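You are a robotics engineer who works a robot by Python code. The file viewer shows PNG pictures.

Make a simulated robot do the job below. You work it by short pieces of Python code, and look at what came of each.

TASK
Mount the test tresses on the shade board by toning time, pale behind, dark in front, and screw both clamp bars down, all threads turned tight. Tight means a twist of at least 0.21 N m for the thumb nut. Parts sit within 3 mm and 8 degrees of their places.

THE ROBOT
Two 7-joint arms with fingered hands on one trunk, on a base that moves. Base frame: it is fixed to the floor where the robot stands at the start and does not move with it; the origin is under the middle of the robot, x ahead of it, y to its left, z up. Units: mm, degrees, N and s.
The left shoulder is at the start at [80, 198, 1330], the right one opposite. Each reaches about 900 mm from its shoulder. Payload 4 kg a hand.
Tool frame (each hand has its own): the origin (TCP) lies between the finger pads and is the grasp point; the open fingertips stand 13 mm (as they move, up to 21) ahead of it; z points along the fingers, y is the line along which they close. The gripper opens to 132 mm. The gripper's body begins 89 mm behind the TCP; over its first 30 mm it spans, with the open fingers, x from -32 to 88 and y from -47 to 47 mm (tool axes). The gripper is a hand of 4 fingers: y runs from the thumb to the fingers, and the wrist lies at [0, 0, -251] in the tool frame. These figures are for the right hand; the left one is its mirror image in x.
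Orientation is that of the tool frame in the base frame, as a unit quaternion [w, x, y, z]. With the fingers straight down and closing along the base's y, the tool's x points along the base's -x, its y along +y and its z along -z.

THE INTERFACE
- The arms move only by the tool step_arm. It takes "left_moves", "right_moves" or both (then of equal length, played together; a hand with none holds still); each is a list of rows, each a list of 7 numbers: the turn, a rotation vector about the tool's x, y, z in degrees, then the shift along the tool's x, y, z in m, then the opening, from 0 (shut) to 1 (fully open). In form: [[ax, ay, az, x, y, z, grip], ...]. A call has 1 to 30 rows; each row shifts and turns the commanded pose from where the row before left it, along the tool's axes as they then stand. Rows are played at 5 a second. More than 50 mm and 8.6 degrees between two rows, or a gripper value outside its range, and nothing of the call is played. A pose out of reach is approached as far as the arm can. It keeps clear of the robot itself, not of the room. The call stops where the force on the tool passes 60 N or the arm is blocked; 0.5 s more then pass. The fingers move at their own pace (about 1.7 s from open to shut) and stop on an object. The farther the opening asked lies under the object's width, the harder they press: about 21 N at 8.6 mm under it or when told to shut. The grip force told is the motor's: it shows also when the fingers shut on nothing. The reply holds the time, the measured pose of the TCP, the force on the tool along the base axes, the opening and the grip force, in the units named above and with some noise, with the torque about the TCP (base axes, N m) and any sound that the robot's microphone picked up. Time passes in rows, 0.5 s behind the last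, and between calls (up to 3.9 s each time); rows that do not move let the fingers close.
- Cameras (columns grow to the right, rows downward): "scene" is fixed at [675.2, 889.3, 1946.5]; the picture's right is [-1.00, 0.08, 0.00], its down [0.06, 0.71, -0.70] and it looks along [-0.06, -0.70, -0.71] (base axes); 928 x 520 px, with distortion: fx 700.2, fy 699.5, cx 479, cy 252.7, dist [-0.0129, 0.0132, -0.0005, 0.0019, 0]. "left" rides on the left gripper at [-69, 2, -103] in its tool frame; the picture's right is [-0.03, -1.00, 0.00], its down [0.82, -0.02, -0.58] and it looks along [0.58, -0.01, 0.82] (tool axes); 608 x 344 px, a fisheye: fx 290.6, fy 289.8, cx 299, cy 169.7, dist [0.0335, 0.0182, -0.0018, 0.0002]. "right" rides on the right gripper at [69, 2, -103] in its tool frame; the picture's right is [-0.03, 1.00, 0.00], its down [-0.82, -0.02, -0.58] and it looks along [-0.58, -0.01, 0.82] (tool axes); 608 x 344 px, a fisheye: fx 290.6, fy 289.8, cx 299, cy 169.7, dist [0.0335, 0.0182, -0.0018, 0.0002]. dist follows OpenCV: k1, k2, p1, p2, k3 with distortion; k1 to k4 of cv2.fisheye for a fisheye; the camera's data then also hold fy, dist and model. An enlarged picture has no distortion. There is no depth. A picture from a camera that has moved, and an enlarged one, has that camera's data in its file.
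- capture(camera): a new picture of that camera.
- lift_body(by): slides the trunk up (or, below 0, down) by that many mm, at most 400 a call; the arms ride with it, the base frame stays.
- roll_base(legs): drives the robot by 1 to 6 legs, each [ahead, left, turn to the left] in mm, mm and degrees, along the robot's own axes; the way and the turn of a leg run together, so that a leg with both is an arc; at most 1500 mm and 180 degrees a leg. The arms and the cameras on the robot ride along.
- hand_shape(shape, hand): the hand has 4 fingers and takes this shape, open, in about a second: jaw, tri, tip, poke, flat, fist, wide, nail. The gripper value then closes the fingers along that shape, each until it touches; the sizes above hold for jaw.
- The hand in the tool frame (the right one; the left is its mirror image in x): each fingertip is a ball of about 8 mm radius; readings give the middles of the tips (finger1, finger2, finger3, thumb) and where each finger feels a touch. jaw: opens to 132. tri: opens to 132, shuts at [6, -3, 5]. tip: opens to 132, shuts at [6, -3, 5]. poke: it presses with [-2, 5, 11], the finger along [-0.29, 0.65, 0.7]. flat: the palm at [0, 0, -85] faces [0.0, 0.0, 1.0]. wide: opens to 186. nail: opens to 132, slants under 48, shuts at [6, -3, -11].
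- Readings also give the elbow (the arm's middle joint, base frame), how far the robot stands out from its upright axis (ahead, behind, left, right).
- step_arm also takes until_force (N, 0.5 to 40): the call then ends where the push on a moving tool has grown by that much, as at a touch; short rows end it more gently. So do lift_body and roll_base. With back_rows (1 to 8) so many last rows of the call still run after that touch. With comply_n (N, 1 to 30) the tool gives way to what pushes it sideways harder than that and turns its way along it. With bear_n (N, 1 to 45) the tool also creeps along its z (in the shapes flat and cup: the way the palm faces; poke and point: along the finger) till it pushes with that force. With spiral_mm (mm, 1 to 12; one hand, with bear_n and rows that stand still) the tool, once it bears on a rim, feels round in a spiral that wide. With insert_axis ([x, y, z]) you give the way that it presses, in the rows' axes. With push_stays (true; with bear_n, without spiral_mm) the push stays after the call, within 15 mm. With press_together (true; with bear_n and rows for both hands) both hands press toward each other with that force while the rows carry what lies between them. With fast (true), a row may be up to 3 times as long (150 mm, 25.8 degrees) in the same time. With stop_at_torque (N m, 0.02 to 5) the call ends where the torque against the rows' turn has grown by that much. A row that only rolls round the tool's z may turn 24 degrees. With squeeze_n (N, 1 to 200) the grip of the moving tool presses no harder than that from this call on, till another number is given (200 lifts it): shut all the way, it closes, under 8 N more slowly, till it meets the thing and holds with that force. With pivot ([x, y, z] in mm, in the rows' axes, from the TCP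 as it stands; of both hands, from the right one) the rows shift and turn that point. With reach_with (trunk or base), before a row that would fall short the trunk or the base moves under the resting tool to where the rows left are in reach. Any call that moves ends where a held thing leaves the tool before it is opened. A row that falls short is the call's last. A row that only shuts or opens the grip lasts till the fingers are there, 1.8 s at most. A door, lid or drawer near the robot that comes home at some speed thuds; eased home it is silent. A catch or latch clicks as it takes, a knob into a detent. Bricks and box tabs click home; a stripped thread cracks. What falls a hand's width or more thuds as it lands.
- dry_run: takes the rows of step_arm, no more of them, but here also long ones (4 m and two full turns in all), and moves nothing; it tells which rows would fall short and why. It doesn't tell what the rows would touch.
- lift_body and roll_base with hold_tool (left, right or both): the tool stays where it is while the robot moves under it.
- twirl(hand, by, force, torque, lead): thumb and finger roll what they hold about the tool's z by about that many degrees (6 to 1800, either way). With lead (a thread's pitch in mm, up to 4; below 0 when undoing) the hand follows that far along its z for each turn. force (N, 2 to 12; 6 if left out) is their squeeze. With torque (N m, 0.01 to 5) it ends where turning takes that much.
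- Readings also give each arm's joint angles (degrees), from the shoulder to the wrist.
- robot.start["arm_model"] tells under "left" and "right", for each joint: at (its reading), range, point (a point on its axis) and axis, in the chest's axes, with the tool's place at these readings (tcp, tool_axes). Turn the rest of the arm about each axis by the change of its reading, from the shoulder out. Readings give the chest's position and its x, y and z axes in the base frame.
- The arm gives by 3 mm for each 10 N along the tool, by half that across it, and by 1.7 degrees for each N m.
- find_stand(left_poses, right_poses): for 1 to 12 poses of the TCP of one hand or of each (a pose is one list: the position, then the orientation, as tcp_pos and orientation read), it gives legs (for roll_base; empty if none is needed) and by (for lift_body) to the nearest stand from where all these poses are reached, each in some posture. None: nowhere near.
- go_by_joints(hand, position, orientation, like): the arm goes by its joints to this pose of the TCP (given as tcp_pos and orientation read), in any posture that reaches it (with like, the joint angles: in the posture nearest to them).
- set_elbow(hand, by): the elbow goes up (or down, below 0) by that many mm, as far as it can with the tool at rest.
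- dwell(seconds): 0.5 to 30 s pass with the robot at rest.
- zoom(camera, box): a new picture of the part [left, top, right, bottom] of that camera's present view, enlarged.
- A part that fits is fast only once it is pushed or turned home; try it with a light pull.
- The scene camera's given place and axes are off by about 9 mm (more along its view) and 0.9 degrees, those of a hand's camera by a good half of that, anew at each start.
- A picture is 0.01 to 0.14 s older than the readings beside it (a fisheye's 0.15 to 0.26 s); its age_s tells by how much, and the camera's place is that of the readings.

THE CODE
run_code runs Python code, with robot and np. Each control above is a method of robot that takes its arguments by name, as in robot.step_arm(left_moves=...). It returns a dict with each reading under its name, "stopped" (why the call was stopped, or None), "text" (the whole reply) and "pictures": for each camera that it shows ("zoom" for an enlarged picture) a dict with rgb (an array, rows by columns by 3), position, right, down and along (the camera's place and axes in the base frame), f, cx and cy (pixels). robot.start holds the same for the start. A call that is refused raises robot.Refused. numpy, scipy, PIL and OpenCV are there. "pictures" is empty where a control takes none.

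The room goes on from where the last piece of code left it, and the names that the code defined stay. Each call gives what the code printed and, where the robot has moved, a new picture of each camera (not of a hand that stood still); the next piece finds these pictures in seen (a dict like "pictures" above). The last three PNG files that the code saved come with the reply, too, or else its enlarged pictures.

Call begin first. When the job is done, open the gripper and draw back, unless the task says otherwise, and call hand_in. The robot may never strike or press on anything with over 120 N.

Request:
begin()

```text
The code runs in /workdir/runs/start0.
clock: 0.0
left_tcp_pos: [387.1, 40.1, 987.4]
left_orientation: [0.0, 0.0, 1.0, 0.0]
left_wrist_force: [0.5, -0.3, -0.2]
left_ft_torque: [-0.01, -0.01, 0.01]
left_finger_gap: 132.1
left_gripper_force: 0.1
left_shape: jaw
left_fingertips: [[-18.9, 74.2, 5.9], [18.6, 73.9, 5.0], [18.1, -74.2, 5.5], [-18.8, -73.6, 5.3]]
left_joint angles: [-27.2, -37.0, 91.5, 63.5, 106.3, 163.3, -136.4]
left_elbow: [130.8, 169.5, 1127.6]
right_tcp_pos: [403.3, -391.9, 986.5]
right_orientation: [0.0, 0.0, 1.0, 0.0]
right_wrist_force: [-0.3, 0.4, 0.9]
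right_ft_torque: [-0.02, 0.01, 0.0]
right_finger_gap: 132.0
right_gripper_force: 0.1
right_shape: jaw
right_fingertips: [[17.7, 74.3, 5.5], [-18.6, 74.3, 5.0], [-18.1, -73.3, 4.5], [17.6, -73.4, 5.2]]
right_joint angles: [31.1, -26.0, 86.2, 57.9, 105.8, 163.9, -15.3]
right_elbow: [156.6, -243.5, 1128.3]
trunk travel left (down, up): [-739.0, 101.0]
robot x, y, heading: [-2.1, 1.7, -0.1]
stands out: [481.0, 275.0, 319.0, 475.0]
chest position: [1.8, -1.6, 1330.5]
chest axes: [[1.0, 0.0, -0.0014], [0.0, 1.0, 0.0007], [0.0014, -0.0007, 1.0]]
at 0 s; pictures: scene, right, left
```

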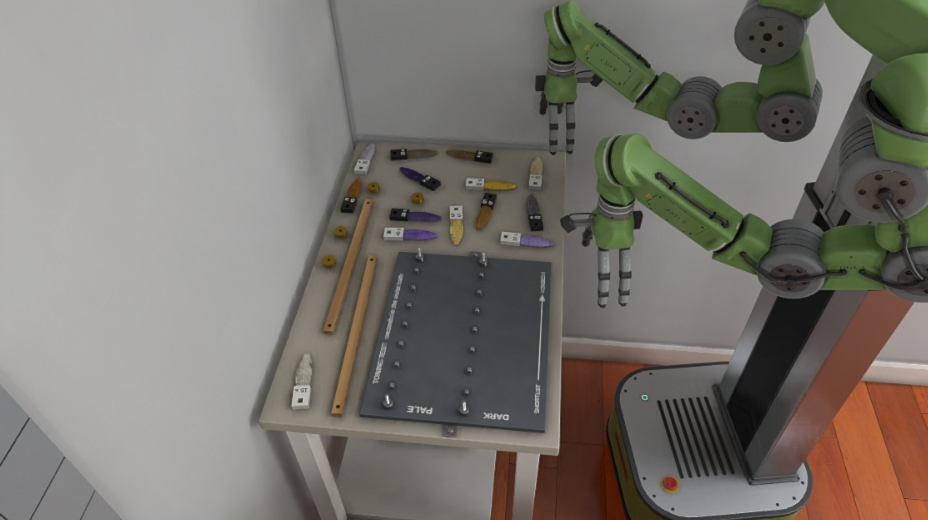

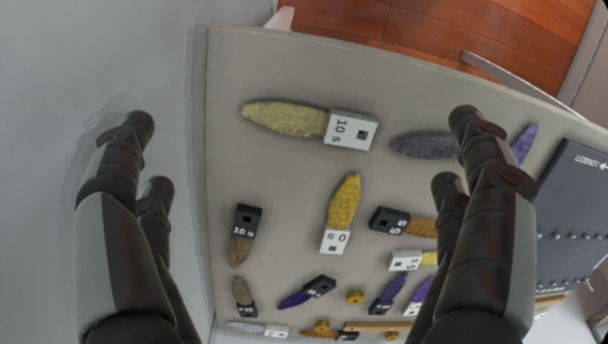

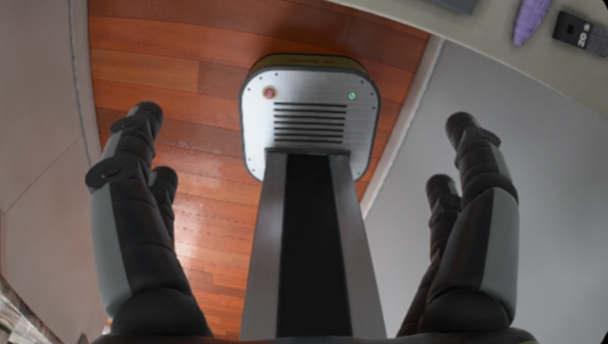

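```python
import numpy as np, cv2
from PIL import Image
print(robot.start.keys())
print(robot.start['arm_model'])
for k,v in robot.start['pictures'].items():
    print(k,{a:b for a,b in v.items() if a!='rgb'})
z1=robot.zoom(camera='scene',box=[320,130,570,270])
z2=robot.zoom(camera='scene',box=[330,235,580,445])
z3=robot.zoom(camera='scene',box=[250,230,450,430])
print({a:b for a,b in z1['pictures']['zoom'].items() if a!='rgb'}, z1['pictures']['zoom']['rgb'].shape)
print(z1['text'])
```

```text
dict_keys(['stopped', 'text', 'clock', 'left_tcp_pos', 'left_orientation', 'left_wrist_force', 'left_ft_torque', 'left_finger_gap', 'left_gripper_force', 'left_shape', 'left_fingertips', 'left_joint angles', 'left_elbow', 'right_tcp_pos', 'right_orientation', 'right_wrist_force', 'right_ft_torque', 'right_finger_gap', 'right_gripper_force', 'right_shape', 'right_fingertips', 'right_joint angles', 'right_elbow', 'trunk travel left (down, up)', 'robot x, y, heading', 'stands out', 'chest position', 'chest axes', 'pictures', 'arm_model'])
{'left': {'at': [-27.24, -36.96, 91.45, 63.46, 106.33, 163.33, -136.42], 'range': [[-107.0, 107.0], [-66.0, 124.0], [-26.0, 95.0], [2.0, 147.0], [-164.0, 164.0], [-164.0, 164.0], [-172.0, 172.0]], 'point': [[78.0, 198.6, 100.2], [78.2, 198.5, 0.1], [-11.4, 244.6, -134.3], [128.8, 172.4, -202.2], [220.5, 125.2, -188.1], [383.3, 41.4, -90.6], [383.5, 41.3, -160.6]], 'axis': [[-0.0014, 0.0007, 1.0], [-0.4577, -0.8891, 0.0], [-0.4577, -0.8891, 0.0], [-0.4577, -0.8891, 0.0], [-0.7847, 0.404, -0.4701], [-0.6284, 0.5973, 0.4983], [-0.002, 0.001, 1.0]], 'slides': [False, False, False, False, False, False, False], 'tcp': [383.8, 41.2, -341.9], 'tool_axes': [[-1.0, -0.0001, -0.002], [-0.0001, 1.0, -0.001], [0.002, -0.001, -1.0]]}, 'right': {'at': [31.09, -26.02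, 86.24, 57.86, 105.84, 163.87, -15.25], 'range': [[-107.0, 107.0], [-66.0, 124.0], [-26.0, 95.0], [2.0, 147.0], [-164.0, 164.0], [-164.0, 164.0], [-172.0, 172.0]], 'point': [[78.0, -196.5, 100.4], [78.2, -196.6, 0.4], [15.3, -158.6, -150.6], [155.5, -243.2, -202.5], [243.8, -296.4, -188.2], [400.4, -390.8, -90.2], [400.6, -390.9, -160.2]], 'axis': [[0.0014, -0.0007, -1.0], [-0.5163, -0.8564, -0.0001], [-0.5163, -0.8564, -0.0001], [-0.5163, -0.8564, -0.0001], [0.7549, -0.4552, 0.4721], [0.8364, -0.2283, -0.4982], [0.0021, -0.0007, -1.0]], 'slides': [False, False, False, False, False, False, False], 'tcp': [400.9, -391.0, -341.6], 'tool_axes': [[-1.0, 0.0002, -0.0021], [0.0002, 1.0, -0.0007], [0.0021, -0.0007, -1.0]]}}
scene {'position': array([ 675.2,  889.3, 1946.5]), 'right': array([-0.9966,  0.083 ,  0.    ]), 'down': array([ 0.0591,  0.7103, -0.7014]), 'along': array([-0.0582, -0.699 , -0.7127]), 'f': 700.2, 'cx': 479.0, 'cy': 252.7, 'fy': 699.5, 'dist': array([-0.0129,  0.0132, -0.0005,  0.0019,  0.    ]), 'model': 'radial', 'age_s': 0.049}
right {'position': array([ 333.2, -392.2, 1090.6]), 'right': array([ 2.570e-02,  9.997e-01, -5.000e-04]), 'down': array([ 0.8157, -0.0207,  0.5781]), 'along': array([ 0.5779, -0.0152, -0.8159]), 'f': 290.6, 'cx': 299.0, 'cy': 169.7, 'fy': 289.8, 'dist': array([ 0.0335,  0.0182, -0.0018,  0.0002]), 'model': 'fisheye', 'age_s': 0.203}
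left {'position': array([ 455.8,   42.6, 1090.7]), 'right': array([ 2.510e-02, -9.997e-01, -2.000e-04]), 'down': array([-0.8161, -0.0207,  0.5776]), 'along': array([-0.5774, -0.0143, -0.8164]), 'f': 290.6, 'cx': 299.0, 'cy': 169.7, 'fy': 289.8, 'dist': array([ 0.0335,  0.0182, -0.0018,  0.0002]), 'model': 'fisheye', 'age_s': 0.197}
{'position': array([ 675.2,  889.3, 1946.5]), 'right': array([-0.9966,  0.083 ,  0.    ]), 'down': array([ 0.0591,  0.7103, -0.7014]), 'along': array([-0.0582, -0.699 , -0.7127]), 'f': 2586.7, 'cx': 590.4, 'cy': 454.2, 'age_s': 0.049} (518, 928, 3)
3.69 times; it has an f, cx and cy of its own
at 0 s; pictures: 002_zoom.png, 003_zoom.png, 004_zoom.png
```

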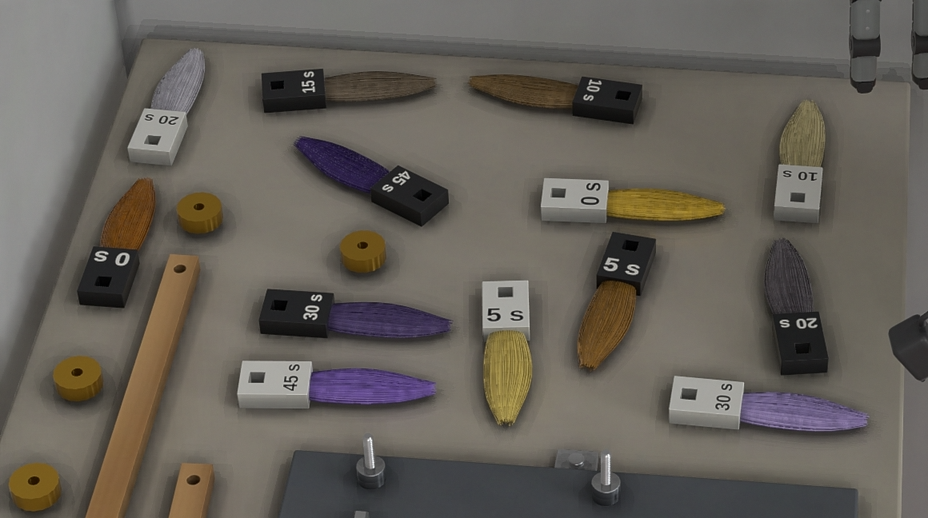

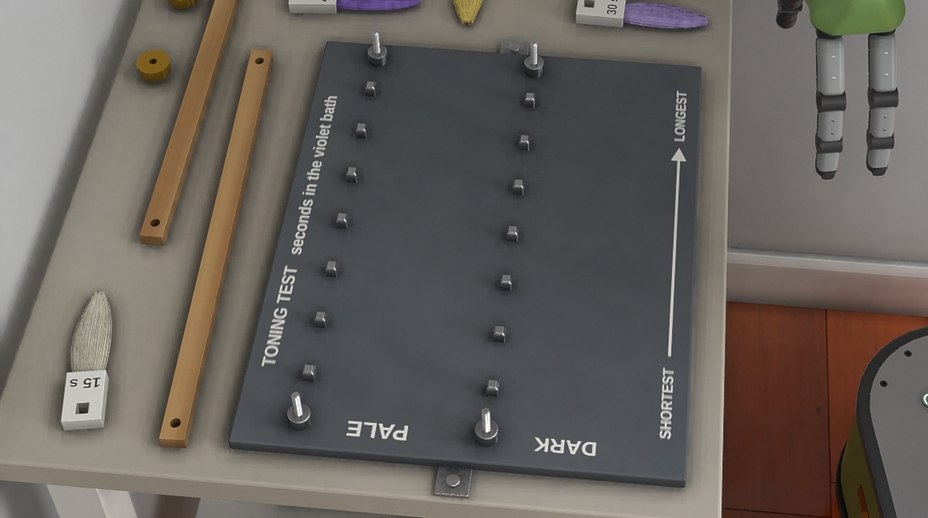

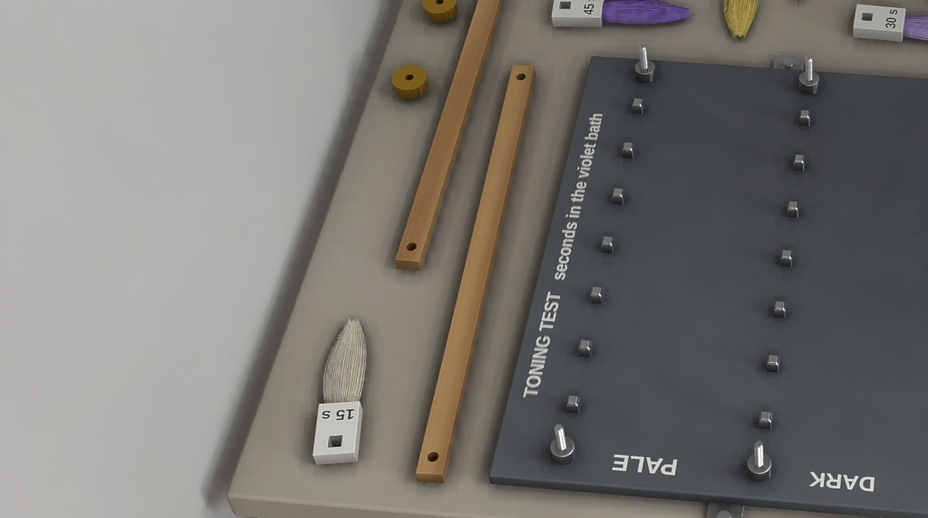

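```python
import time
from scipy.spatial.transform import Rotation as Rot
from scipy.optimize import least_squares
np.set_printoptions(precision=2,suppress=True,linewidth=160)
def camR(p): return np.array([p['right'],p['down'],p['along']],float)
def ray(p,u,v):
    f=p['f']; fy=p.get('fy',f)
    K=np.array([[f,0,p['cx']],[0,fy,p['cy']],[0,0,1.]])
    m=p.get('model')
    if m=='fisheye':
        x=(u-p['cx'])/f; y=(v-p['cy'])/fy
        td=np.hypot(x,y); k=p['dist']; t=td
        for _ in range(20):
            t=td/(1+k[0]*t**2+k[1]*t**4+k[2]*t**6+k[3]*t**8)
        d=np.array([np.sin(t)*x/max(td,1e-9),np.sin(t)*y/max(td,1e-9),np.cos(t)])
    elif m=='radial':
        q=cv2.undistortPoints(np.array([[[u,v]]],float),K,np.array(p['dist'],float))[0,0]
        d=np.array([q[0],q[1],1])
    else:
        d=np.array([(u-p['cx'])/f,(v-p['cy'])/fy,1])
    d=camR(p).T@d
    return np.array(p['position'],float),d/np.linalg.norm(d)
def proj(p,X):
    X=np.atleast_2d(np.array(X,float))
    c=(X-p['position'])@camR(p).T
    f=p['f']; fy=p.get('fy',f); m=p.get('model')
    if m=='fisheye':
        r=np.hypot(c[:,0],c[:,1]); t=np.arctan2(r,c[:,2]); k=p['dist']
        td=t*(1+k[0]*t**2+k[1]*t**4+k[2]*t**6+k[3]*t**8)
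        x=td*c[:,0]/np.maximum(r,1e-9); y=td*c[:,1]/np.maximum(r,1e-9)
    else:
        x=c[:,0]/c[:,2]; y=c[:,1]/c[:,2]
        if m=='radial':
            k1,k2,p1,p2,k3=p['dist']; r2=x*x+y*y; s=1+k1*r2+k2*r2**2+k3*r2**3
            x,y=x*s+2*p1*x*y+p2*(r2+2*x*x), y*s+p1*(r2+2*y*y)+2*p2*x*y
    return np.stack([f*x+p['cx'],fy*y+p['cy']],1)
def onz(p,u,v,z):
    o,d=ray(p,u,v); return o+d*(z-o[2])/d[2]
def tri(obs):
    A=np.zeros((3,3)); b=np.zeros(3); rs=[]
    for p,u,v in obs:
        o,d=ray(p,u,v); M=np.eye(3)-np.outer(d,d); A+=M; b+=M@o; rs.append((o,M))
    X=np.linalg.solve(A,b)
    return X,[round(float(np.linalg.norm(M@(X-o))),2) for o,M in rs]
P0=robot.start['pictures']
Z1=z1['pictures']['zoom'];Z2=z2['pictures']['zoom'];Z3=z3['pictures']['zoom']
print(tri([(Z1,797,197),(P0['right'],363,135)]))
print(tri([(Z1,558,192),(P0['right'],333,248)]))
print(tri([(Z1,622,96),(P0['right'],247,219)]))
print(tri([(Z1,363,244),(P0['right'],355,297)]))
```

```text
(array([ 439.46, -348.15,  901.58]), [3.0, 3.0])
(array([ 586.09, -366.28,  894.15]), [8.31, 8.31])
(array([ 537.24, -453.69,  897.66]), [9.81, 9.81])
(array([ 709.52, -328.35,  889.31]), [10.54, 10.54])
at 0 s; pictures: none, as the robot has not moved
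```

```python
S=P0['scene']
for n,(u,v) in dict(tFL=(559,447),tBL=(260,421),tBR=(357,141),tFR=(566,152),bFL=(545,429),bBL=(361,413),bBR=(399,252),bFR=(551,262)).items():
    print(n,onz(S,u,v,885))
for n,(u,v) in dict(sPL=(299,410),sDL=(486,426),sPR=(377,53),sDR=(534,64),p0=(309,370),p6=(371,87),d0=(493,385),d6=(530,98),bar1a=(176,423),bar1b=(259,61),bar2a=(155,223),nut=(153,61),p15=(83,408)).items():
    print(n,onz(Z2,u,v,897))
for n,(u,v) in dict(p20=(152,140),d15=(280,85),d10=(622,96),p10=(797,197),d45=(423,196),p0=(558,192),d0=(103,282),d30=(280,305),p45=(257,378),p5=(505,292),d5=(631,245),d20=(802,349),p30=(690,395),n1=(199,206),n2=(363,244),n3=(77,372),n4=(34,480),bar2b=(179,269)).items():
    print(n,onz(Z1,u,v,894))
a=robot.zoom(camera='right',box=[200,20,500,190])
b=robot.zoom(camera='scene',box=[370,370,490,440])
c=robot.zoom(camera='scene',box=[310,170,450,250])
```

```text
tFL [493.29 313.94 885.  ]
tBL [998.99 223.1  885.  ]
tBR [ 863.1  -572.43  885.  ]
tFR [ 344.75 -483.08  885.  ]
bFL [511.54 278.39 885.  ]
bBL [825.58 221.22 885.  ]
bBR [ 758.24 -168.02  885.  ]
bFR [ 440.2  -111.92  885.  ]
sPL [777.91 209.02 897.  ]
sDL [647.02 232.99 897.  ]
sPR [ 714.69 -139.2   897.  ]
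sDR [ 582.74 -115.19  897.  ]
p0 [771.   176.04 897.  ]
p6 [720.61 -99.96 897.  ]
d0 [639.74 199.7  897.  ]
d6 [589.46 -76.5  897.  ]
bar1a [863.96 212.49 897.  ]
bar1b [ 814.48 -138.02  897.  ]
bar2a [890.6   30.79 897.  ]
nut [ 903.92 -145.47  897.  ]
p15 [930.27 194.68 897.  ]
p20 [ 848.84 -451.43  894.  ]
d15 [ 766.18 -502.96  894.  ]
d10 [ 540.88 -472.29  894.  ]
p10 [ 440.01 -359.7   894.  ]
d45 [ 675.85 -380.33  894.  ]
p0 [ 590.38 -377.17  894.  ]
d0 [ 873.77 -314.78  894.  ]
d30 [ 765.98 -284.83  894.  ]
p45 [ 779.4  -221.88  894.  ]
p5 [ 629.55 -285.27  894.  ]
d5 [ 549.05 -322.31  894.  ]
d20 [ 456.56 -220.    894.  ]
p30 [ 527.25 -186.49  894.  ]
n1 [ 816.96 -382.24  894.  ]
n2 [ 714.7  -337.06  894.  ]
n3 [ 885.15 -235.82  894.  ]
n4 [ 904.45 -148.68  894.  ]
bar2b [ 827.83 -322.98  894.  ]
at 0 s; pictures: 005_zoom.png, 006_zoom.png, 007_zoom.png
```

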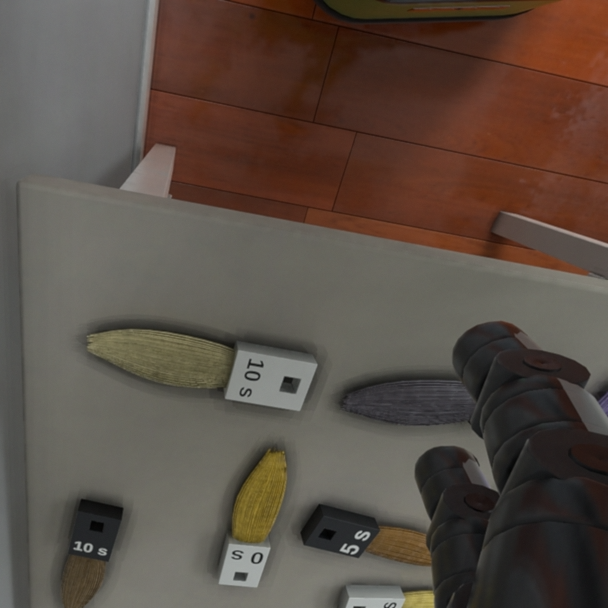

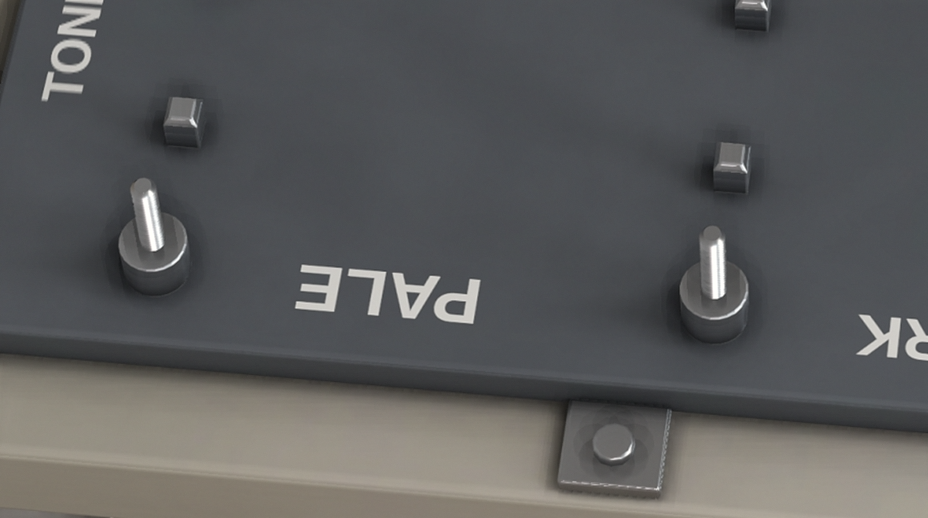

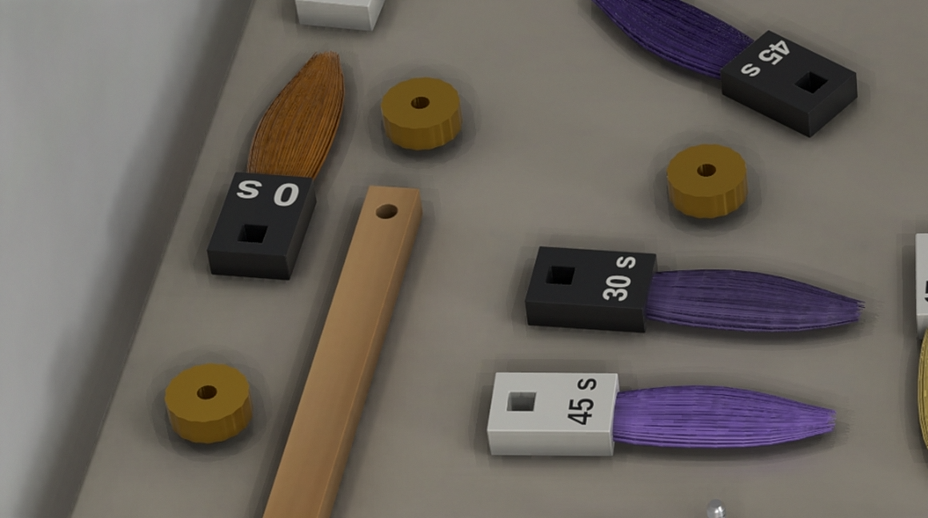

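```python
print('estop',tri([(S,670,484),(P0['left'],269,93)]))
print('led',tri([(S,645,397),(P0['left'],353,97)]))
for uv in [(310,57),(250,75),(370,75)]: print(onz(P0['left'],*uv,250),onz(P0['left'],*uv,100))
print('skirting',onz(S,570,358,0),onz(S,900,383,0), onz(P0['left'],430,40,0),onz(P0['left'],365,215,0))
def Rdown(yaw):
    # tool z down; yaw=0 -> tool x along -x, y along +y
    return Rot.from_euler('z',yaw,degrees=True).as_matrix()@np.diag([-1.,1,-1])
def quat(R):
    q=Rot.from_matrix(R).as_quat(); return [float(q[3]),float(q[0]),float(q[1]),float(q[2])]
def Rq(q): return Rot.from_quat([q[1],q[2],q[3],q[0]]).as_matrix()
pts=[(849,-451),(766,-503),(874,-315),(904,-149),(440,-360),(456,-220),(778,209),(647,233),(583,-115)]
r=robot.find_stand(right_poses=[[x,y,900]+quat(Rdown(-10)) for x,y in pts]); print(r['text'])
r=robot.find_stand(right_poses=[[x,y,900]+quat(Rdown(-10)) for x,y in pts[:6]]+[[720,-100,900]+quat(Rdown(-10))],left_poses=[[930,195,900]+quat(Rdown(170)),[778,209,900]+quat(Rdown(170))]); print(r['text'])
a=robot.zoom(camera='scene',box=[240,360,720,520])
a=robot.zoom(camera='scene',box=[230,60,480,440])
```

```text
estop (array([147.44, 121.52, 295.01]), [14.12, 14.12])
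led (array([ 151.21, -120.83,  313.71]), [12.76, 12.76])
[260.89   6.22 250.  ] [226.11  -0.27 100.  ]
[203.62 182.37 250.  ] [158.62 207.3  100.  ]
[ 215.38 -176.23  250.  ] [ 172.48 -215.28  100.  ]
skirting [ 249.98 -493.33    0.  ] [-815.79 -302.51    0.  ] [ 309.06 -464.28    0.  ] [-601.84 -333.92    0.  ]
legs: [[375.0, 0.0, 0.0]]
by: 100.0
legs: [[375.0, 0.0, 0.0]]
by: 100.0
at 0 s; pictures: scene, 010_zoom.png, 011_zoom.png
```

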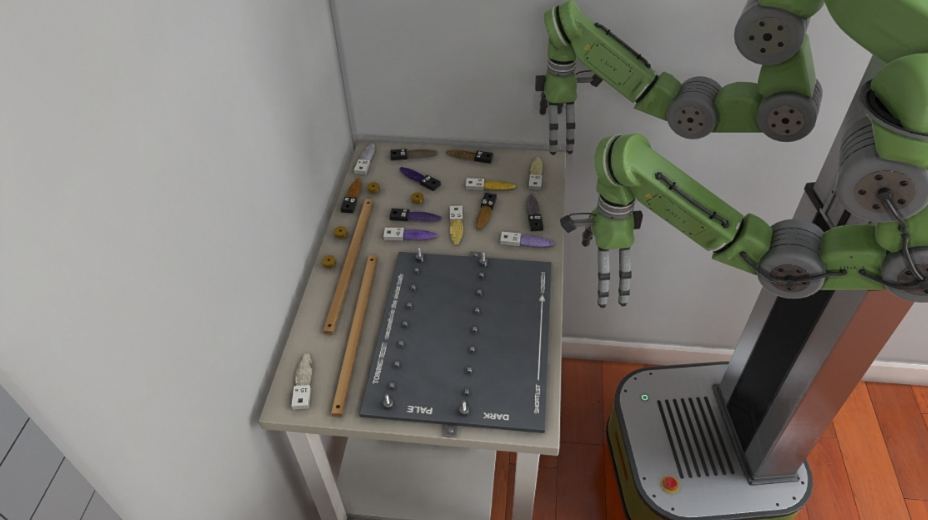

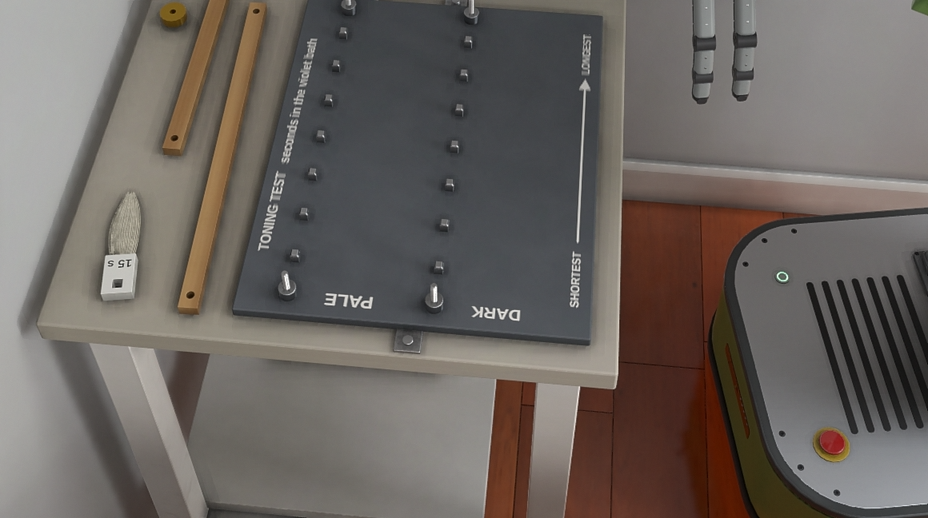

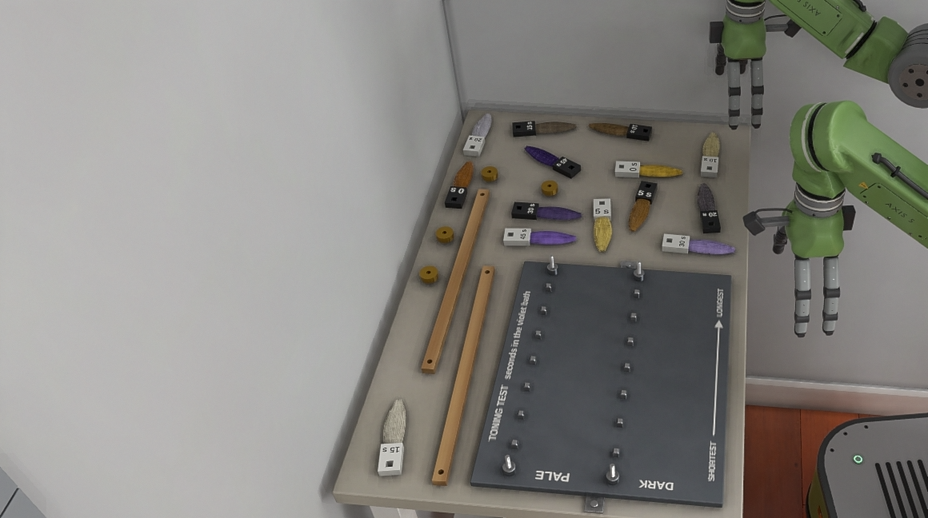

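```python
ST={'r':robot.start}
def upd(r):
    if 'left_tcp_pos' in r: ST['r']=r
    return r
def pose(h):
    r=ST['r']; return np.array(r[h+'_tcp_pos'],float),Rq(r[h+'_orientation'])
def yaw_of(R): return np.degrees(np.arctan2(-R[0,1],R[1,1]))
GR={'left':1.0,'right':1.0}
def mkrows(p0,R0,p1,R1,g,step=30,astep=8,n=None,g0=None):
    rv=Rot.from_matrix(R0.T@R1).as_rotvec()
    if n is None: n=max(1,int(np.ceil(max(np.linalg.norm(p1-p0)/step,np.degrees(np.linalg.norm(rv))/astep))))
    rows=[];R=R0.copy(); dR=Rot.from_rotvec(rv/n).as_matrix()
    for i in range(n):
        d=R.T@(p1-p0)/n/1000
        rows.append([*map(float,np.degrees(rv/n)),*map(float,d),float(g)])
        R=R@dR
    return rows
def brief(h,r=None):
    r=r or ST['r']; p=np.array(r[h+'_tcp_pos']);R=Rq(r[h+'_orientation'])
    print(h,'p',p,'yaw %.1f'%yaw_of(R),'z',R[:,2].round(3).tolist(),'F',r[h+'_wrist_force'],'T',r[h+'_ft_torque'],'gap',r[h+'_finger_gap'],'gf',r[h+'_gripper_force'],'stop',r['stopped'])
AM=robot.start['arm_model']
def fk(h,q):
    m=AM[h]; T=np.eye(4); pts=[]
    for i in range(7):
        a=np.array(m['axis'][i]);a/=np.linalg.norm(a);p=np.array(m['point'][i])
        pts.append(T[:3,:3]@p+T[:3,3])
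        R=Rot.from_rotvec(a*np.radians(q[i]-m['at'][i])).as_matrix()
        M=np.eye(4);M[:3,:3]=R;M[:3,3]=p-R@p;T=T@M
    return T[:3,:3]@np.array(m['tcp'])+T[:3,3],T[:3,:3]@np.array(m['tool_axes']).T,np.array(pts)
def ik(h,p,R,q0=None):
    m=AM[h];lo,hi=np.array(m['range']).T
    q0=np.clip(np.array(q0 if q0 is not None else m['at'],float),lo+1.1,hi-1.1)
    def f(q):
        a,B,_=fk(h,q); return np.r_[a-p,Rot.from_matrix(R.T@B).as_rotvec()*300,(q-q0)*0.002]
    s=least_squares(f,q0,bounds=(lo+1,hi-1)); return s.x,np.linalg.norm(s.fun[:6])
for dz in (-530,-430,-380,-330,-280):
    print(dz,[ (x,round(ik('right',np.array([x,-198,dz]),Rdown(0),[0,30,40,40,90,100,0])[1],1)) for x in (300,400,500,600,650,680,700,720)])
p,R=pose('left')
for yaw in (179,-179):
    rows=mkrows(p,R,p+[-60,60,30],Rdown(yaw),1)
    print(robot.dry_run(left_moves=rows)['text'])
```

```text
-530 [(300, np.float64(0.0)), (400, np.float64(0.0)), (500, np.float64(0.0)), (600, np.float64(0.0)), (650, np.float64(0.0)), (680, np.float64(13.1)), (700, np.float64(27.7)), (720, np.float64(42.3))]
-430 [(300, np.float64(0.0)), (400, np.float64(0.0)), (500, np.float64(0.0)), (600, np.float64(0.0)), (650, np.float64(0.0)), (680, np.float64(0.0)), (700, np.float64(0.1)), (720, np.float64(15.1))]
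-380 [(300, np.float64(0.0)), (400, np.float64(0.0)), (500, np.float64(0.0)), (600, np.float64(0.0)), (650, np.float64(0.0)), (680, np.float64(0.0)), (700, np.float64(0.0)), (720, np.float64(6.0))]
-330 [(300, np.float64(21.6)), (400, np.float64(8.5)), (500, np.float64(0.0)), (600, np.float64(0.0)), (650, np.float64(0.0)), (680, np.float64(0.0)), (700, np.float64(0.0)), (720, np.float64(0.0))]
-280 [(300, np.float64(57.1)), (400, np.float64(45.1)), (500, np.float64(9.2)), (600, np.float64(0.0)), (650, np.float64(0.0)), (680, np.float64(0.0)), (700, np.float64(0.0)), (720, np.float64(0.0))]
left hand would fall short: row 7, 10, 13, 17, 22 (row 7: joint 3, 6 at its end (1 is at the shoulder); short by 4.0 mm and 4.0 degrees; the last pose is in reach with the trunk moved by 50.0 mm; with reach_with the robot looks for a place from which the rows are in reach)
left fingertips at the last pose, as now bent (base frame): [[306.0, 27.0, 1012.0], [342.0, 26.0, 1012.0], [345.0, 174.0, 1012.0], [309.0, 175.0, 1012.0]]
left hand would fall short: row 5, 6, 7, 8, 9, 10, 11, 12, 13, 14, 15, 16, 17, 18, 19, 20, 21, 22, 23 (row 5: joint 3, 6, 7 at its end (1 is at the shoulder); short by 2.0 mm and 3.0 degrees; the last pose is in reach with the trunk moved by 50.0 mm; with reach_with the robot looks for a place from which the rows are in reach)
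left fingertips at the last pose, as now bent (base frame): [[309.0, 26.0, 1012.0], [345.0, 27.0, 1012.0], [342.0, 175.0, 1012.0], [306.0, 174.0, 1012.0]]
at 0 s; pictures: scene
```

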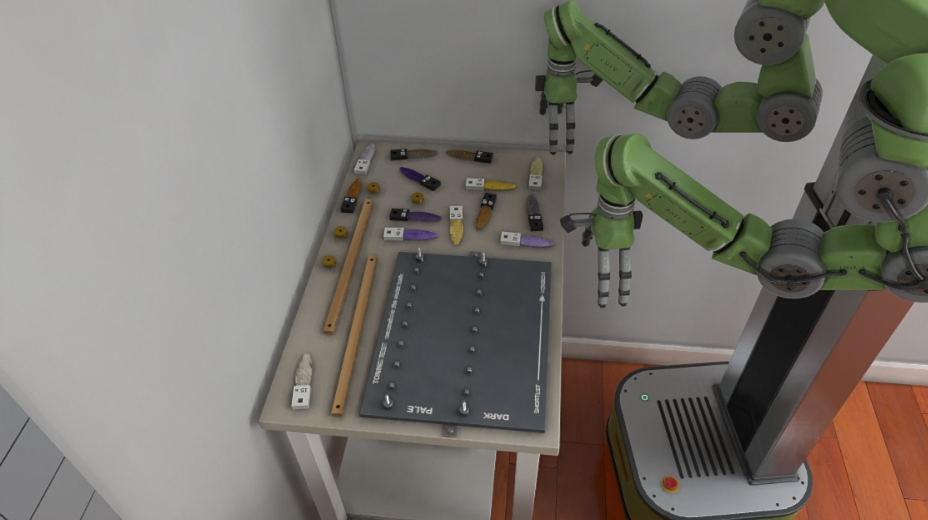

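```python
def step(h,rows,**kw):
    r=None
    for i in range(0,len(rows),30):
        r=upd(robot.step_arm(**{h+'_moves':rows[i:i+30]},**kw))
        if r['stopped']: break
    GR[h]=rows[-1][6]
    return r
def move(h,p1,R1=None,g=None,stp=30,astep=8,verbose=True,**kw):
    p0,R0=pose(h); p1=np.array(p1,float)
    if R1 is None: R1=R0
    if g is None: g=GR[h]
    r=step(h,mkrows(p0,R0,p1,R1,g,stp,astep),**kw)
    if verbose or r['stopped']: brief(h)
    return r
r=upd(robot.lift_body(by=70)); print(r['text'])
p,R=pose('left')
r=move('left',[330,130,1000],Rdown(0))
r=move('left',[330,130,1000],Rdown(85))
r=move('left',[330,130,1000],Rdown(170))
print(r['text'])
```

```text
clock: 1.4
left_tcp_pos: [385.7, 39.7, 1056.4]
left_orientation: [-0.001, 0.0, 1.0, 0.001]
left_wrist_force: [0.2, 0.0, -0.2]
left_ft_torque: [-0.02, 0.01, -0.01]
left_finger_gap: 132.1
left_gripper_force: 0.0
left_shape: jaw
left_fingertips: [[-18.9, 74.2, 5.9], [18.6, 73.9, 5.0], [18.1, -74.2, 5.5], [-18.8, -73.6, 5.3]]
left_joint angles: [-27.2, -37.5, 93.0, 62.5, 105.9, 163.7, -136.8]
left_elbow: [131.2, 172.6, 1198.7]
right_tcp_pos: [403.5, -391.8, 1054.6]
right_orientation: [-0.001, 0.0, 1.0, 0.001]
right_wrist_force: [0.7, -1.1, -0.8]
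right_ft_torque: [0.0, 0.01, -0.02]
right_finger_gap: 132.0
right_gripper_force: 0.1
right_shape: jaw
right_fingertips: [[17.7, 74.3, 5.5], [-18.6, 74.3, 5.0], [-18.1, -73.3, 4.5], [17.6, -73.4, 5.2]]
right_joint angles: [31.0, -26.6, 88.2, 56.3, 106.5, 163.2, -14.6]
right_elbow: [158.3, -241.6, 1197.2]
trunk travel left (down, up): [-809.0, 31.0]
robot x, y, heading: [-2.1, 1.7, -0.1]
stands out: [481.0, 275.0, 320.0, 475.0]
chest position: [2.7, -0.7, 1395.5]
chest axes: [[1.0, 0.0, -0.0014], [0.0, 1.0, 0.0007], [0.0014, -0.0007, 1.0]]
left p [ 330.1  130.1 1000.1] yaw -0.0 z [0.0, -0.002, -1.0] F [-0.7, 0.6, 0.1] T [-0.02, 0.04, -0.01] gap 132.1 gf 0.0 stop None
left p [ 330.3  130.6 1000.2] yaw 85.1 z [-0.001, -0.001, -1.0] F [0.1, -0.7, 0.2] T [0.02, -0.01, 0.02] gap 132.1 gf 0.0 stop None
left p [329.8 129.6 999.7] yaw 170.2 z [0.001, 0.006, -1.0] F [0.2, 0.4, 0.4] T [0.03, -0.01, 0.01] gap 132.1 gf 0.0 stop None
clock: 8.8
left_tcp_pos: [329.8, 129.6, 999.7]
left_orientation: [-0.003, 0.996, -0.085, 0.0]
left_wrist_force: [0.2, 0.4, 0.4]
left_ft_torque: [0.03, -0.01, 0.01]
left_finger_gap: 132.1
left_gripper_force: 0.0
left_shape: jaw
left_fingertips: [[-18.9, 74.2, 5.9], [18.6, 73.9, 5.0], [18.1, -74.2, 5.5], [-18.8, -73.6, 5.3]]
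left_joint angles: [-15.5, -43.0, 59.8, 99.7, 110.9, 158.0, 26.8]
left_elbow: [49.7, 207.6, 1148.1]
right_tcp_pos: [403.6, -391.6, 1054.9]
right_orientation: [-0.001, 0.0, 1.0, 0.001]
right_wrist_force: [0.4, -0.6, -0.1]
right_ft_torque: [0.02, 0.03, 0.02]
right_finger_gap: 132.0
right_gripper_force: 0.0
right_shape: jaw
right_fingertips: [[17.7, 74.3, 5.5], [-18.6, 74.3, 5.0], [-18.1, -73.3, 4.5], [17.6, -73.4, 5.2]]
right_joint angles: [31.0, -24.7, 79.9, 61.7, 109.6, 159.8, -11.4]
right_elbow: [155.1, -244.9, 1202.0]
left joints allow a turn about the tool's z of: [210.0, -150.0]
trunk travel left (down, up): [-817.0, 23.0]
robot x, y, heading: [-2.1, 1.7, -0.1]
stands out: [457.0, 275.0, 295.0, 475.0]
chest position: [1.3, 0.2, 1421.7]
chest axes: [[1.0, 0.0, -0.0012], [0.0, 1.0, 0.0005], [0.0012, -0.0005, 1.0]]
at 9 s; pictures: scene, right, left
```

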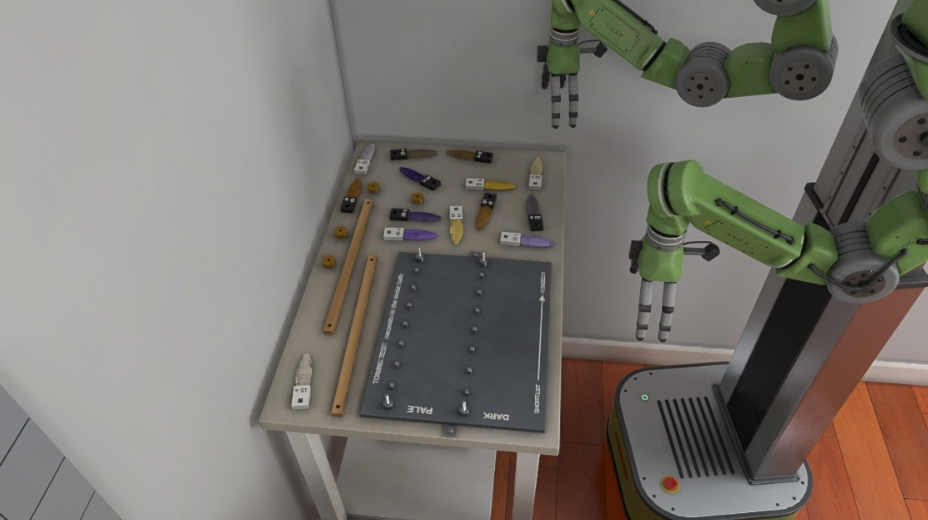

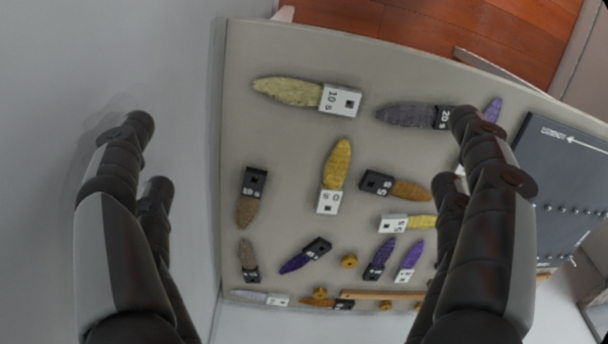

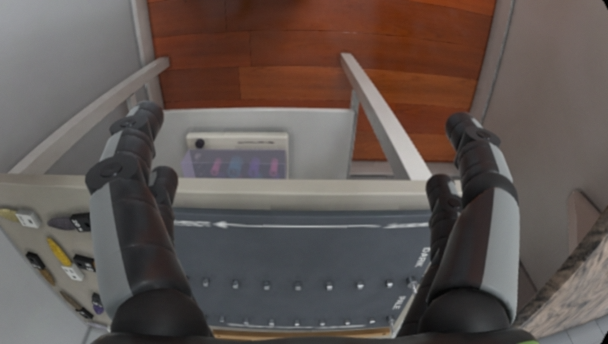

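```python
L=seen['left']
TA=np.radians(-10.4); eu=np.array([np.cos(TA),np.sin(TA),0]); ev=np.array([-np.sin(TA),np.cos(TA),0])
def tf(p): return np.array([p@eu,p@ev,p[2]])
for n,uv in dict(legL1=(341,54),legL2=(351,54),legR1=(169,58),legR2=(168,66),skirtR=(157,100),skirtL=(472,100)).items(): print(n,tf(onz(L,*uv,0)))
for z in (150,200,250,300,350): print(z,tf(onz(L,260,108,z)),tf(onz(L,352,110,z)),tf(onz(S,496,460,z)),tf(onz(L,240,132,z+80)))
print('table edge',tf(onz(L,300,193,885)), tf(onz(L,200,193,885)),tf(onz(L,300,180,855)))
for uv in [(559,447),(260,421),(357,141),(566,152)]: print(tf(onz(S,*uv,885)))
a=robot.zoom(camera='left',box=[130,20,460,220])
```

```text
legL1 [466.55 358.55   0.  ]
legL2 [463.77 396.93   0.  ]
legR1 [ 481.76 -315.97    0.  ]
legR2 [ 514.77 -325.16    0.  ]
skirtR [ 661.89 -402.01    0.  ]
skirtL [603.83 976.08   0.  ]
150 [639.3   66.22 150.  ] [635.21 394.3  150.  ] [550.61  40.83 150.  ] [695.15   4.28 230.  ]
200 [617.92  72.38 200.  ] [614.04 383.25 200.  ] [549.3   67.43 200.  ] [668.61  14.56 280.  ]
250 [596.54  78.55 250.  ] [592.87 372.21 250.  ] [547.99  94.03 250.  ] [642.07  24.83 330.  ]
300 [575.15  84.71 300.  ] [571.7  361.16 300.  ] [546.69 120.63 300.  ] [615.53  35.11 380.  ]
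350 [553.77  90.87 350.  ] [550.53 350.12 350.  ] [545.38 147.23 350.  ] [588.99  45.38 430.  ]
table edge [413.23 192.64 885.  ] [417.36  91.72 885.  ] [420.02 193.18 855.  ]
[428.51 397.83 885.  ]
[942.31 399.77 885.  ]
[ 952.25 -407.22  885.  ]
[ 426.29 -412.91  885.  ]
at 9 s; pictures: 021_zoom.png
```

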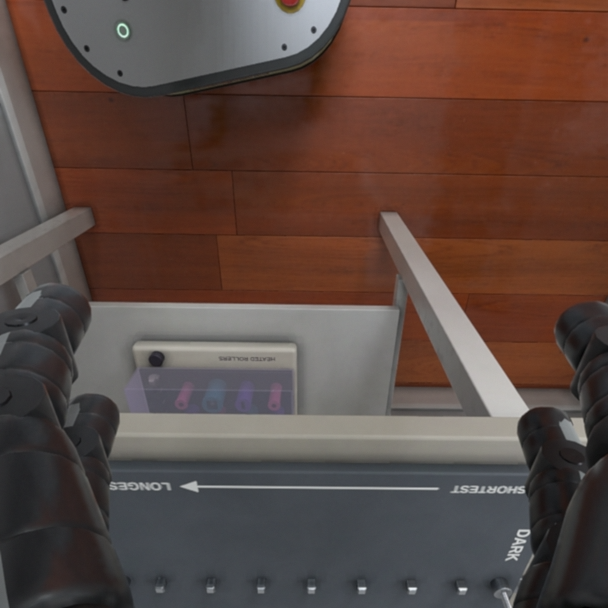

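```python
r=move('right',[380,-200,1040],Rdown(0))
r=move('left',[350,200,1040],Rdown(180))
r=upd(robot.roll_base(legs=[[0,0,-10.3],[130,0,0]])); print(r['text'])
```

```text
right p [ 387.3 -280.  1047.3] yaw -0.0 z [-0.002, 0.002, -1.0] F [0.6, 0.0, 0.7] T [-0.02, -0.02, -0.02] gap 132.0 gf 0.2 stop None
left p [ 350.7  199.6 1040.6] yaw 179.7 z [-0.002, -0.006, -1.0] F [-0.8, 0.6, 0.4] T [0.03, -0.01, 0.0] gap 132.1 gf 0.0 stop None
clock: 15.0
left_tcp_pos: [509.9, 109.8, 1040.0]
left_orientation: [0.003, 0.996, -0.094, -0.002]
left_wrist_force: [-0.3, 0.3, 0.7]
left_ft_torque: [0.03, 0.01, 0.01]
left_finger_gap: 132.1
left_gripper_force: 0.1
left_shape: jaw
left_fingertips: [[-18.9, 74.2, 5.9], [18.6, 73.9, 5.0], [18.1, -74.2, 5.5], [-18.8, -73.6, 5.3]]
left_joint angles: [0.8, -49.4, 77.4, 90.0, 106.1, 164.0, 14.7]
left_elbow: [227.7, 160.2, 1183.1]
right_tcp_pos: [462.0, -369.2, 1048.3]
right_orientation: [-0.002, 0.09, 0.996, 0.001]
right_wrist_force: [0.2, -0.8, -0.5]
right_ft_torque: [-0.01, 0.02, 0.0]
right_finger_gap: 132.0
right_gripper_force: 0.1
right_shape: jaw
right_fingertips: [[17.7, 74.3, 5.5], [-18.6, 74.3, 5.0], [-18.1, -73.3, 4.5], [17.6, -73.4, 5.2]]
right_joint angles: [15.0, -38.8, 79.8, 77.1, 105.2, 164.5, 0.2]
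right_elbow: [200.7, -249.2, 1190.0]
trunk travel left (down, up): [-831.0, 9.0]
robot x, y, heading: [126.8, -17.6, -10.2]
stands out: [437.0, 275.0, 282.0, 363.0]
chest position: [131.4, -24.0, 1421.1]
chest axes: [[0.984, -0.1783, -0.0025], [0.1783, 0.984, 0.0001], [0.0025, -0.0005, 1.0]]
at 15 s; pictures: scene, right, left
```

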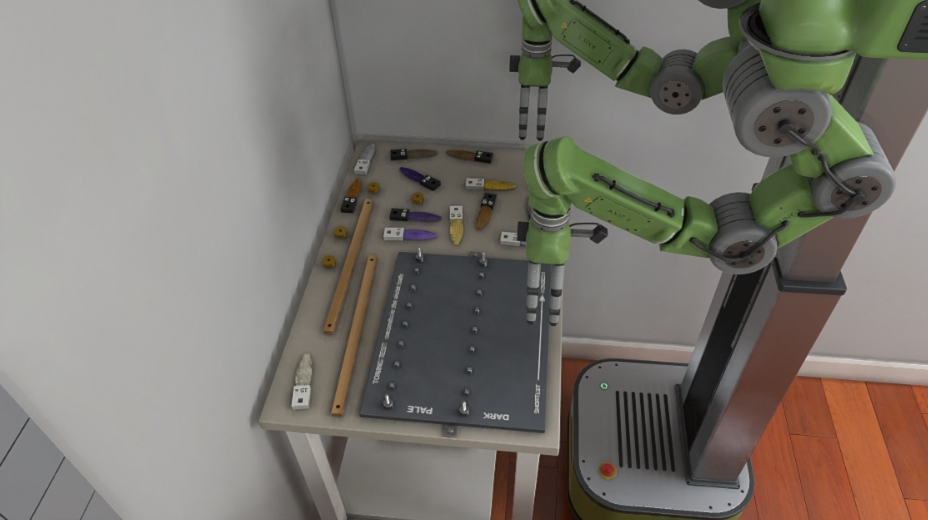

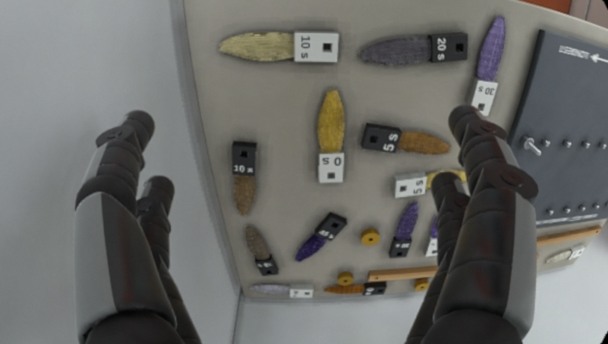

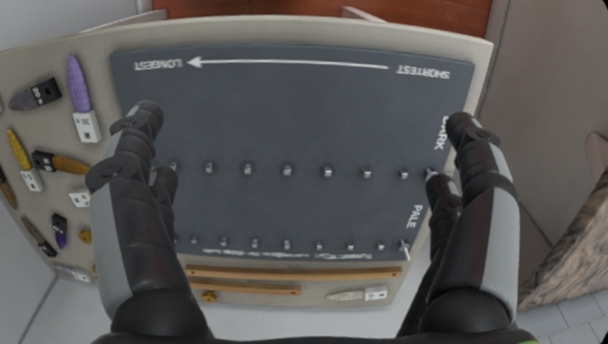

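```python
RT=Rot.from_euler('z',TA).as_matrix()
def pose(h):
    r=ST['r']; return RT.T@np.array(r[h+'_tcp_pos'],float),RT.T@Rq(r[h+'_orientation'])
def force(h,r=None): return RT.T@np.array((r or ST['r'])[h+'_wrist_force'],float)
def torque(h,r=None): return RT.T@np.array((r or ST['r'])[h+'_ft_torque'],float)
def brief(h):
    r=ST['r']; p,R=pose(h)
    print(h,'p',p,'yaw %.1f'%yaw_of(R),'z',R[:,2].round(3).tolist(),'F',force(h).round(1),'T',torque(h),'gap',r[h+'_finger_gap'],'gf',r[h+'_gripper_force'],'stop',r['stopped'])
def extra(r):
    for l in r['text'].split('\n'):
        k=l.split(':')[0]
        if k in robot.start or 'joints allow' in l: continue
        print('   >',l)
def move(h,p1,R1=None,g=None,stp=30,astep=8,verbose=False,**kw):
    p0,R0=pose(h); p1=np.array(p1,float)
    if R1 is None: R1=R0
    if g is None: g=GR[h]
    r=step(h,mkrows(p0,R0,p1,R1,g,stp,astep),**kw)
    p,R=pose(h); e=np.linalg.norm(p-p1); ea=np.degrees(Rot.from_matrix(R.T@R1).magnitude())
    r['ok']=(not r['stopped']) and e<3 and ea<2
    if verbose or not r['ok']: brief(h); extra(r)
    return r
def go(h,p1,R1=None,g=None,**kw):
    r=move(h,p1,R1,g,**kw)
    if not r['ok']: raise RuntimeError('move failed')
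    return r
CAL={'left':np.zeros(6),'right':np.zeros(6),'scene':np.zeros(6)}
def toT(p,cam):
    q=dict(p)
    for k in ('position','right','down','along'): q[k]=RT.T@np.array(p[k],float)
    q['cam']=cam
    if cam!='scene': q['tool']=pose(cam)
    return q
def cal(p,c=None):
    c=CAL[p['cam']] if c is None else c
    Rt=p['tool'][1] if 'tool' in p else np.eye(3)
    D=Rot.from_rotvec(Rt@np.radians(c[3:6])).as_matrix()
    q=dict(p); q['position']=p['position']+Rt@c[:3]
    U,_,Vt=np.linalg.svd(camR(p)); M=U@Vt
    q['right'],q['down'],q['along']=M@D.T
    return q
def cap(cam):
    r=robot.capture(camera=cam); upd(r); return toT(r['pictures'][cam],cam)
def zoom(cam,box):
    r=robot.zoom(camera=cam,box=[int(b) for b in box]); upd(r); return toT(r['pictures']['zoom'],cam)
def ortho(p,u0,u1,v0,v1,z,res=0.25):
    # picture: up = +u (away from robot), left = +v
    us=np.arange(u1,u0,-res); vs=np.arange(v1,v0,-res)
    U,V=np.meshgrid(us,vs,indexing='ij')
    uv=proj(p,np.stack([U.ravel(),V.ravel(),np.full(U.size,z)],1)).astype(np.float32).reshape(*U.shape,2)
    return cv2.remap(np.ascontiguousarray(p['rgb']),uv[...,0],uv[...,1],cv2.INTER_CUBIC)
def save(n,im): Image.fromarray(np.ascontiguousarray(im)).save(n+'.png')
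brief('left');brief('right')
go('left',[500,400,1010],Rdown(180))
go('right',[540,-200,1010],Rdown(0))
go('right',[540,20,1000],Rdown(0),verbose=True)
r=robot.capture(camera='right'); print(r.keys()); print(r['text'])
for i in range(4):
    upd(robot.dwell(seconds=0.5)); brief('right')
p=cap('right'); t=p['tool']; print(t[1].T@(p['position']-t[0]), t[1].T@p['along'])
p=cap('right'); t=p['tool']; print(t[1].T@(p['position']-t[0]), t[1].T@p['along'])
```

```text
left p [ 481.7   200.04 1040.  ] yaw 179.6 z [-0.003, -0.006, -1.0] F [-0.3  0.2  0.7] T [0.03 0.02 0.01] gap 132.1 gf 0.1 stop None
right p [ 521.06 -279.73 1048.3 ] yaw 0.1 z [-0.004, 0.002, -1.0] F [ 0.3 -0.8 -0.5] T [-0.01  0.02  0.  ] gap 132.0 gf 0.1 stop None
left p [ 482.6   227.86 1036.5 ] yaw 179.6 z [-0.001, -0.006, -1.0] F [0.6 0.8 0.2] T [-0.04  0.    0.03] gap 132.1 gf 0.1 stop None
   > left hand out of reach, approached as far as the arm can: row 2 (row 2: the arm would meet the robot's body; short by 28.0 mm and 0.0 degrees)
Traceback (most recent call last):
  File "code9", line 55, in <module>
    go('left',[500,400,1010],Rdown(180))
    ~~^^^^^^^^^^^^^^^^^^^^^^^^^^^^^^^^^^
  File "code9", line 26, in go
    if not r['ok']: raise RuntimeError('move failed')
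                    ^^^^^^^^^^^^^^^^^^^^^^^^^^^^^^^^^
RuntimeError: move failed
at 16 s; pictures: scene, left
```

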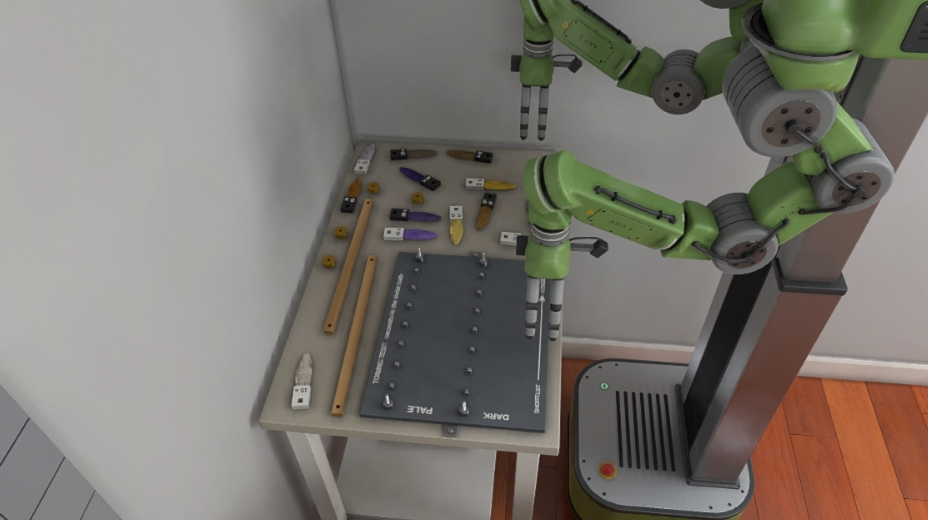

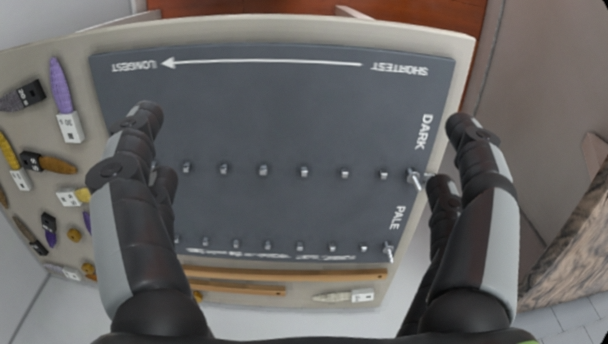

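```python
go('left',[580,230,1010],Rdown(180))
go('left',[560,440,1010],Rdown(180),verbose=True)
print(ST['r']['left_joint angles'])
go('right',[560,-270,1010],Rdown(0))
go('right',[540,20,1000],Rdown(0),verbose=True)
r=robot.capture(camera='right'); print(r.keys()); print(r['text'])
for i in range(4):
    upd(robot.dwell(seconds=0.5)); brief('right')
p=cap('right'); t=p['tool']; print(t[1].T@(p['position']-t[0]), t[1].T@p['along'])
p=cap('right'); t=p['tool']; print(t[1].T@(p['position']-t[0]), t[1].T@p['along'])
```

```text
left p [ 561.17  440.13 1007.4 ] yaw -179.8 z [0.006, -0.003, -1.0] F [0.4 0.2 0.5] T [-0.02 -0.    0.02] gap 132.1 gf 0.1 stop None
[34.8, -7.9, 58.2, 62.6, 120.3, 148.1, -4.8]
right p [ 540.85   20.67 1001.  ] yaw 0.1 z [-0.002, -0.0, -1.0] F [-0.3  0.6  0.3] T [ 0.02 -0.05 -0.02] gap 132.0 gf 0.0 stop None
dict_keys(['stopped', 'text', 'taken', 'pictures'])
taken
right p [ 540.73   20.24 1001.  ] yaw 0.1 z [-0.002, -0.0, -1.0] F [-1.  -1.   0.3] T [ 0.01 -0.02  0.01] gap 132.0 gf 0.0 stop None
right p [ 540.65   20.13 1001.  ] yaw 0.1 z [-0.002, -0.0, -1.0] F [-0.2 -0.2 -0.8] T [-0.03 -0.03  0.01] gap 132.0 gf 0.1 stop None
right p [ 540.73   20.24 1001.  ] yaw 0.1 z [-0.002, -0.0, -1.0] F [ 0.3 -0.5  0.8] T [-0.01 -0.01 -0.02] gap 132.0 gf 0.1 stop None
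right p [ 540.73   20.24 1001.  ] yaw 0.1 z [-0.002, -0.0, -1.0] F [ 0.5  0.3 -0.3] T [0.02 0.   0.01] gap 132.0 gf 0.1 stop None
[  71.13   -0.13 -103.06] [-0.58 -0.02  0.82]
[  71.13   -0.13 -103.06] [-0.58 -0.02  0.82]
at 26 s; pictures: scene, right, left
```

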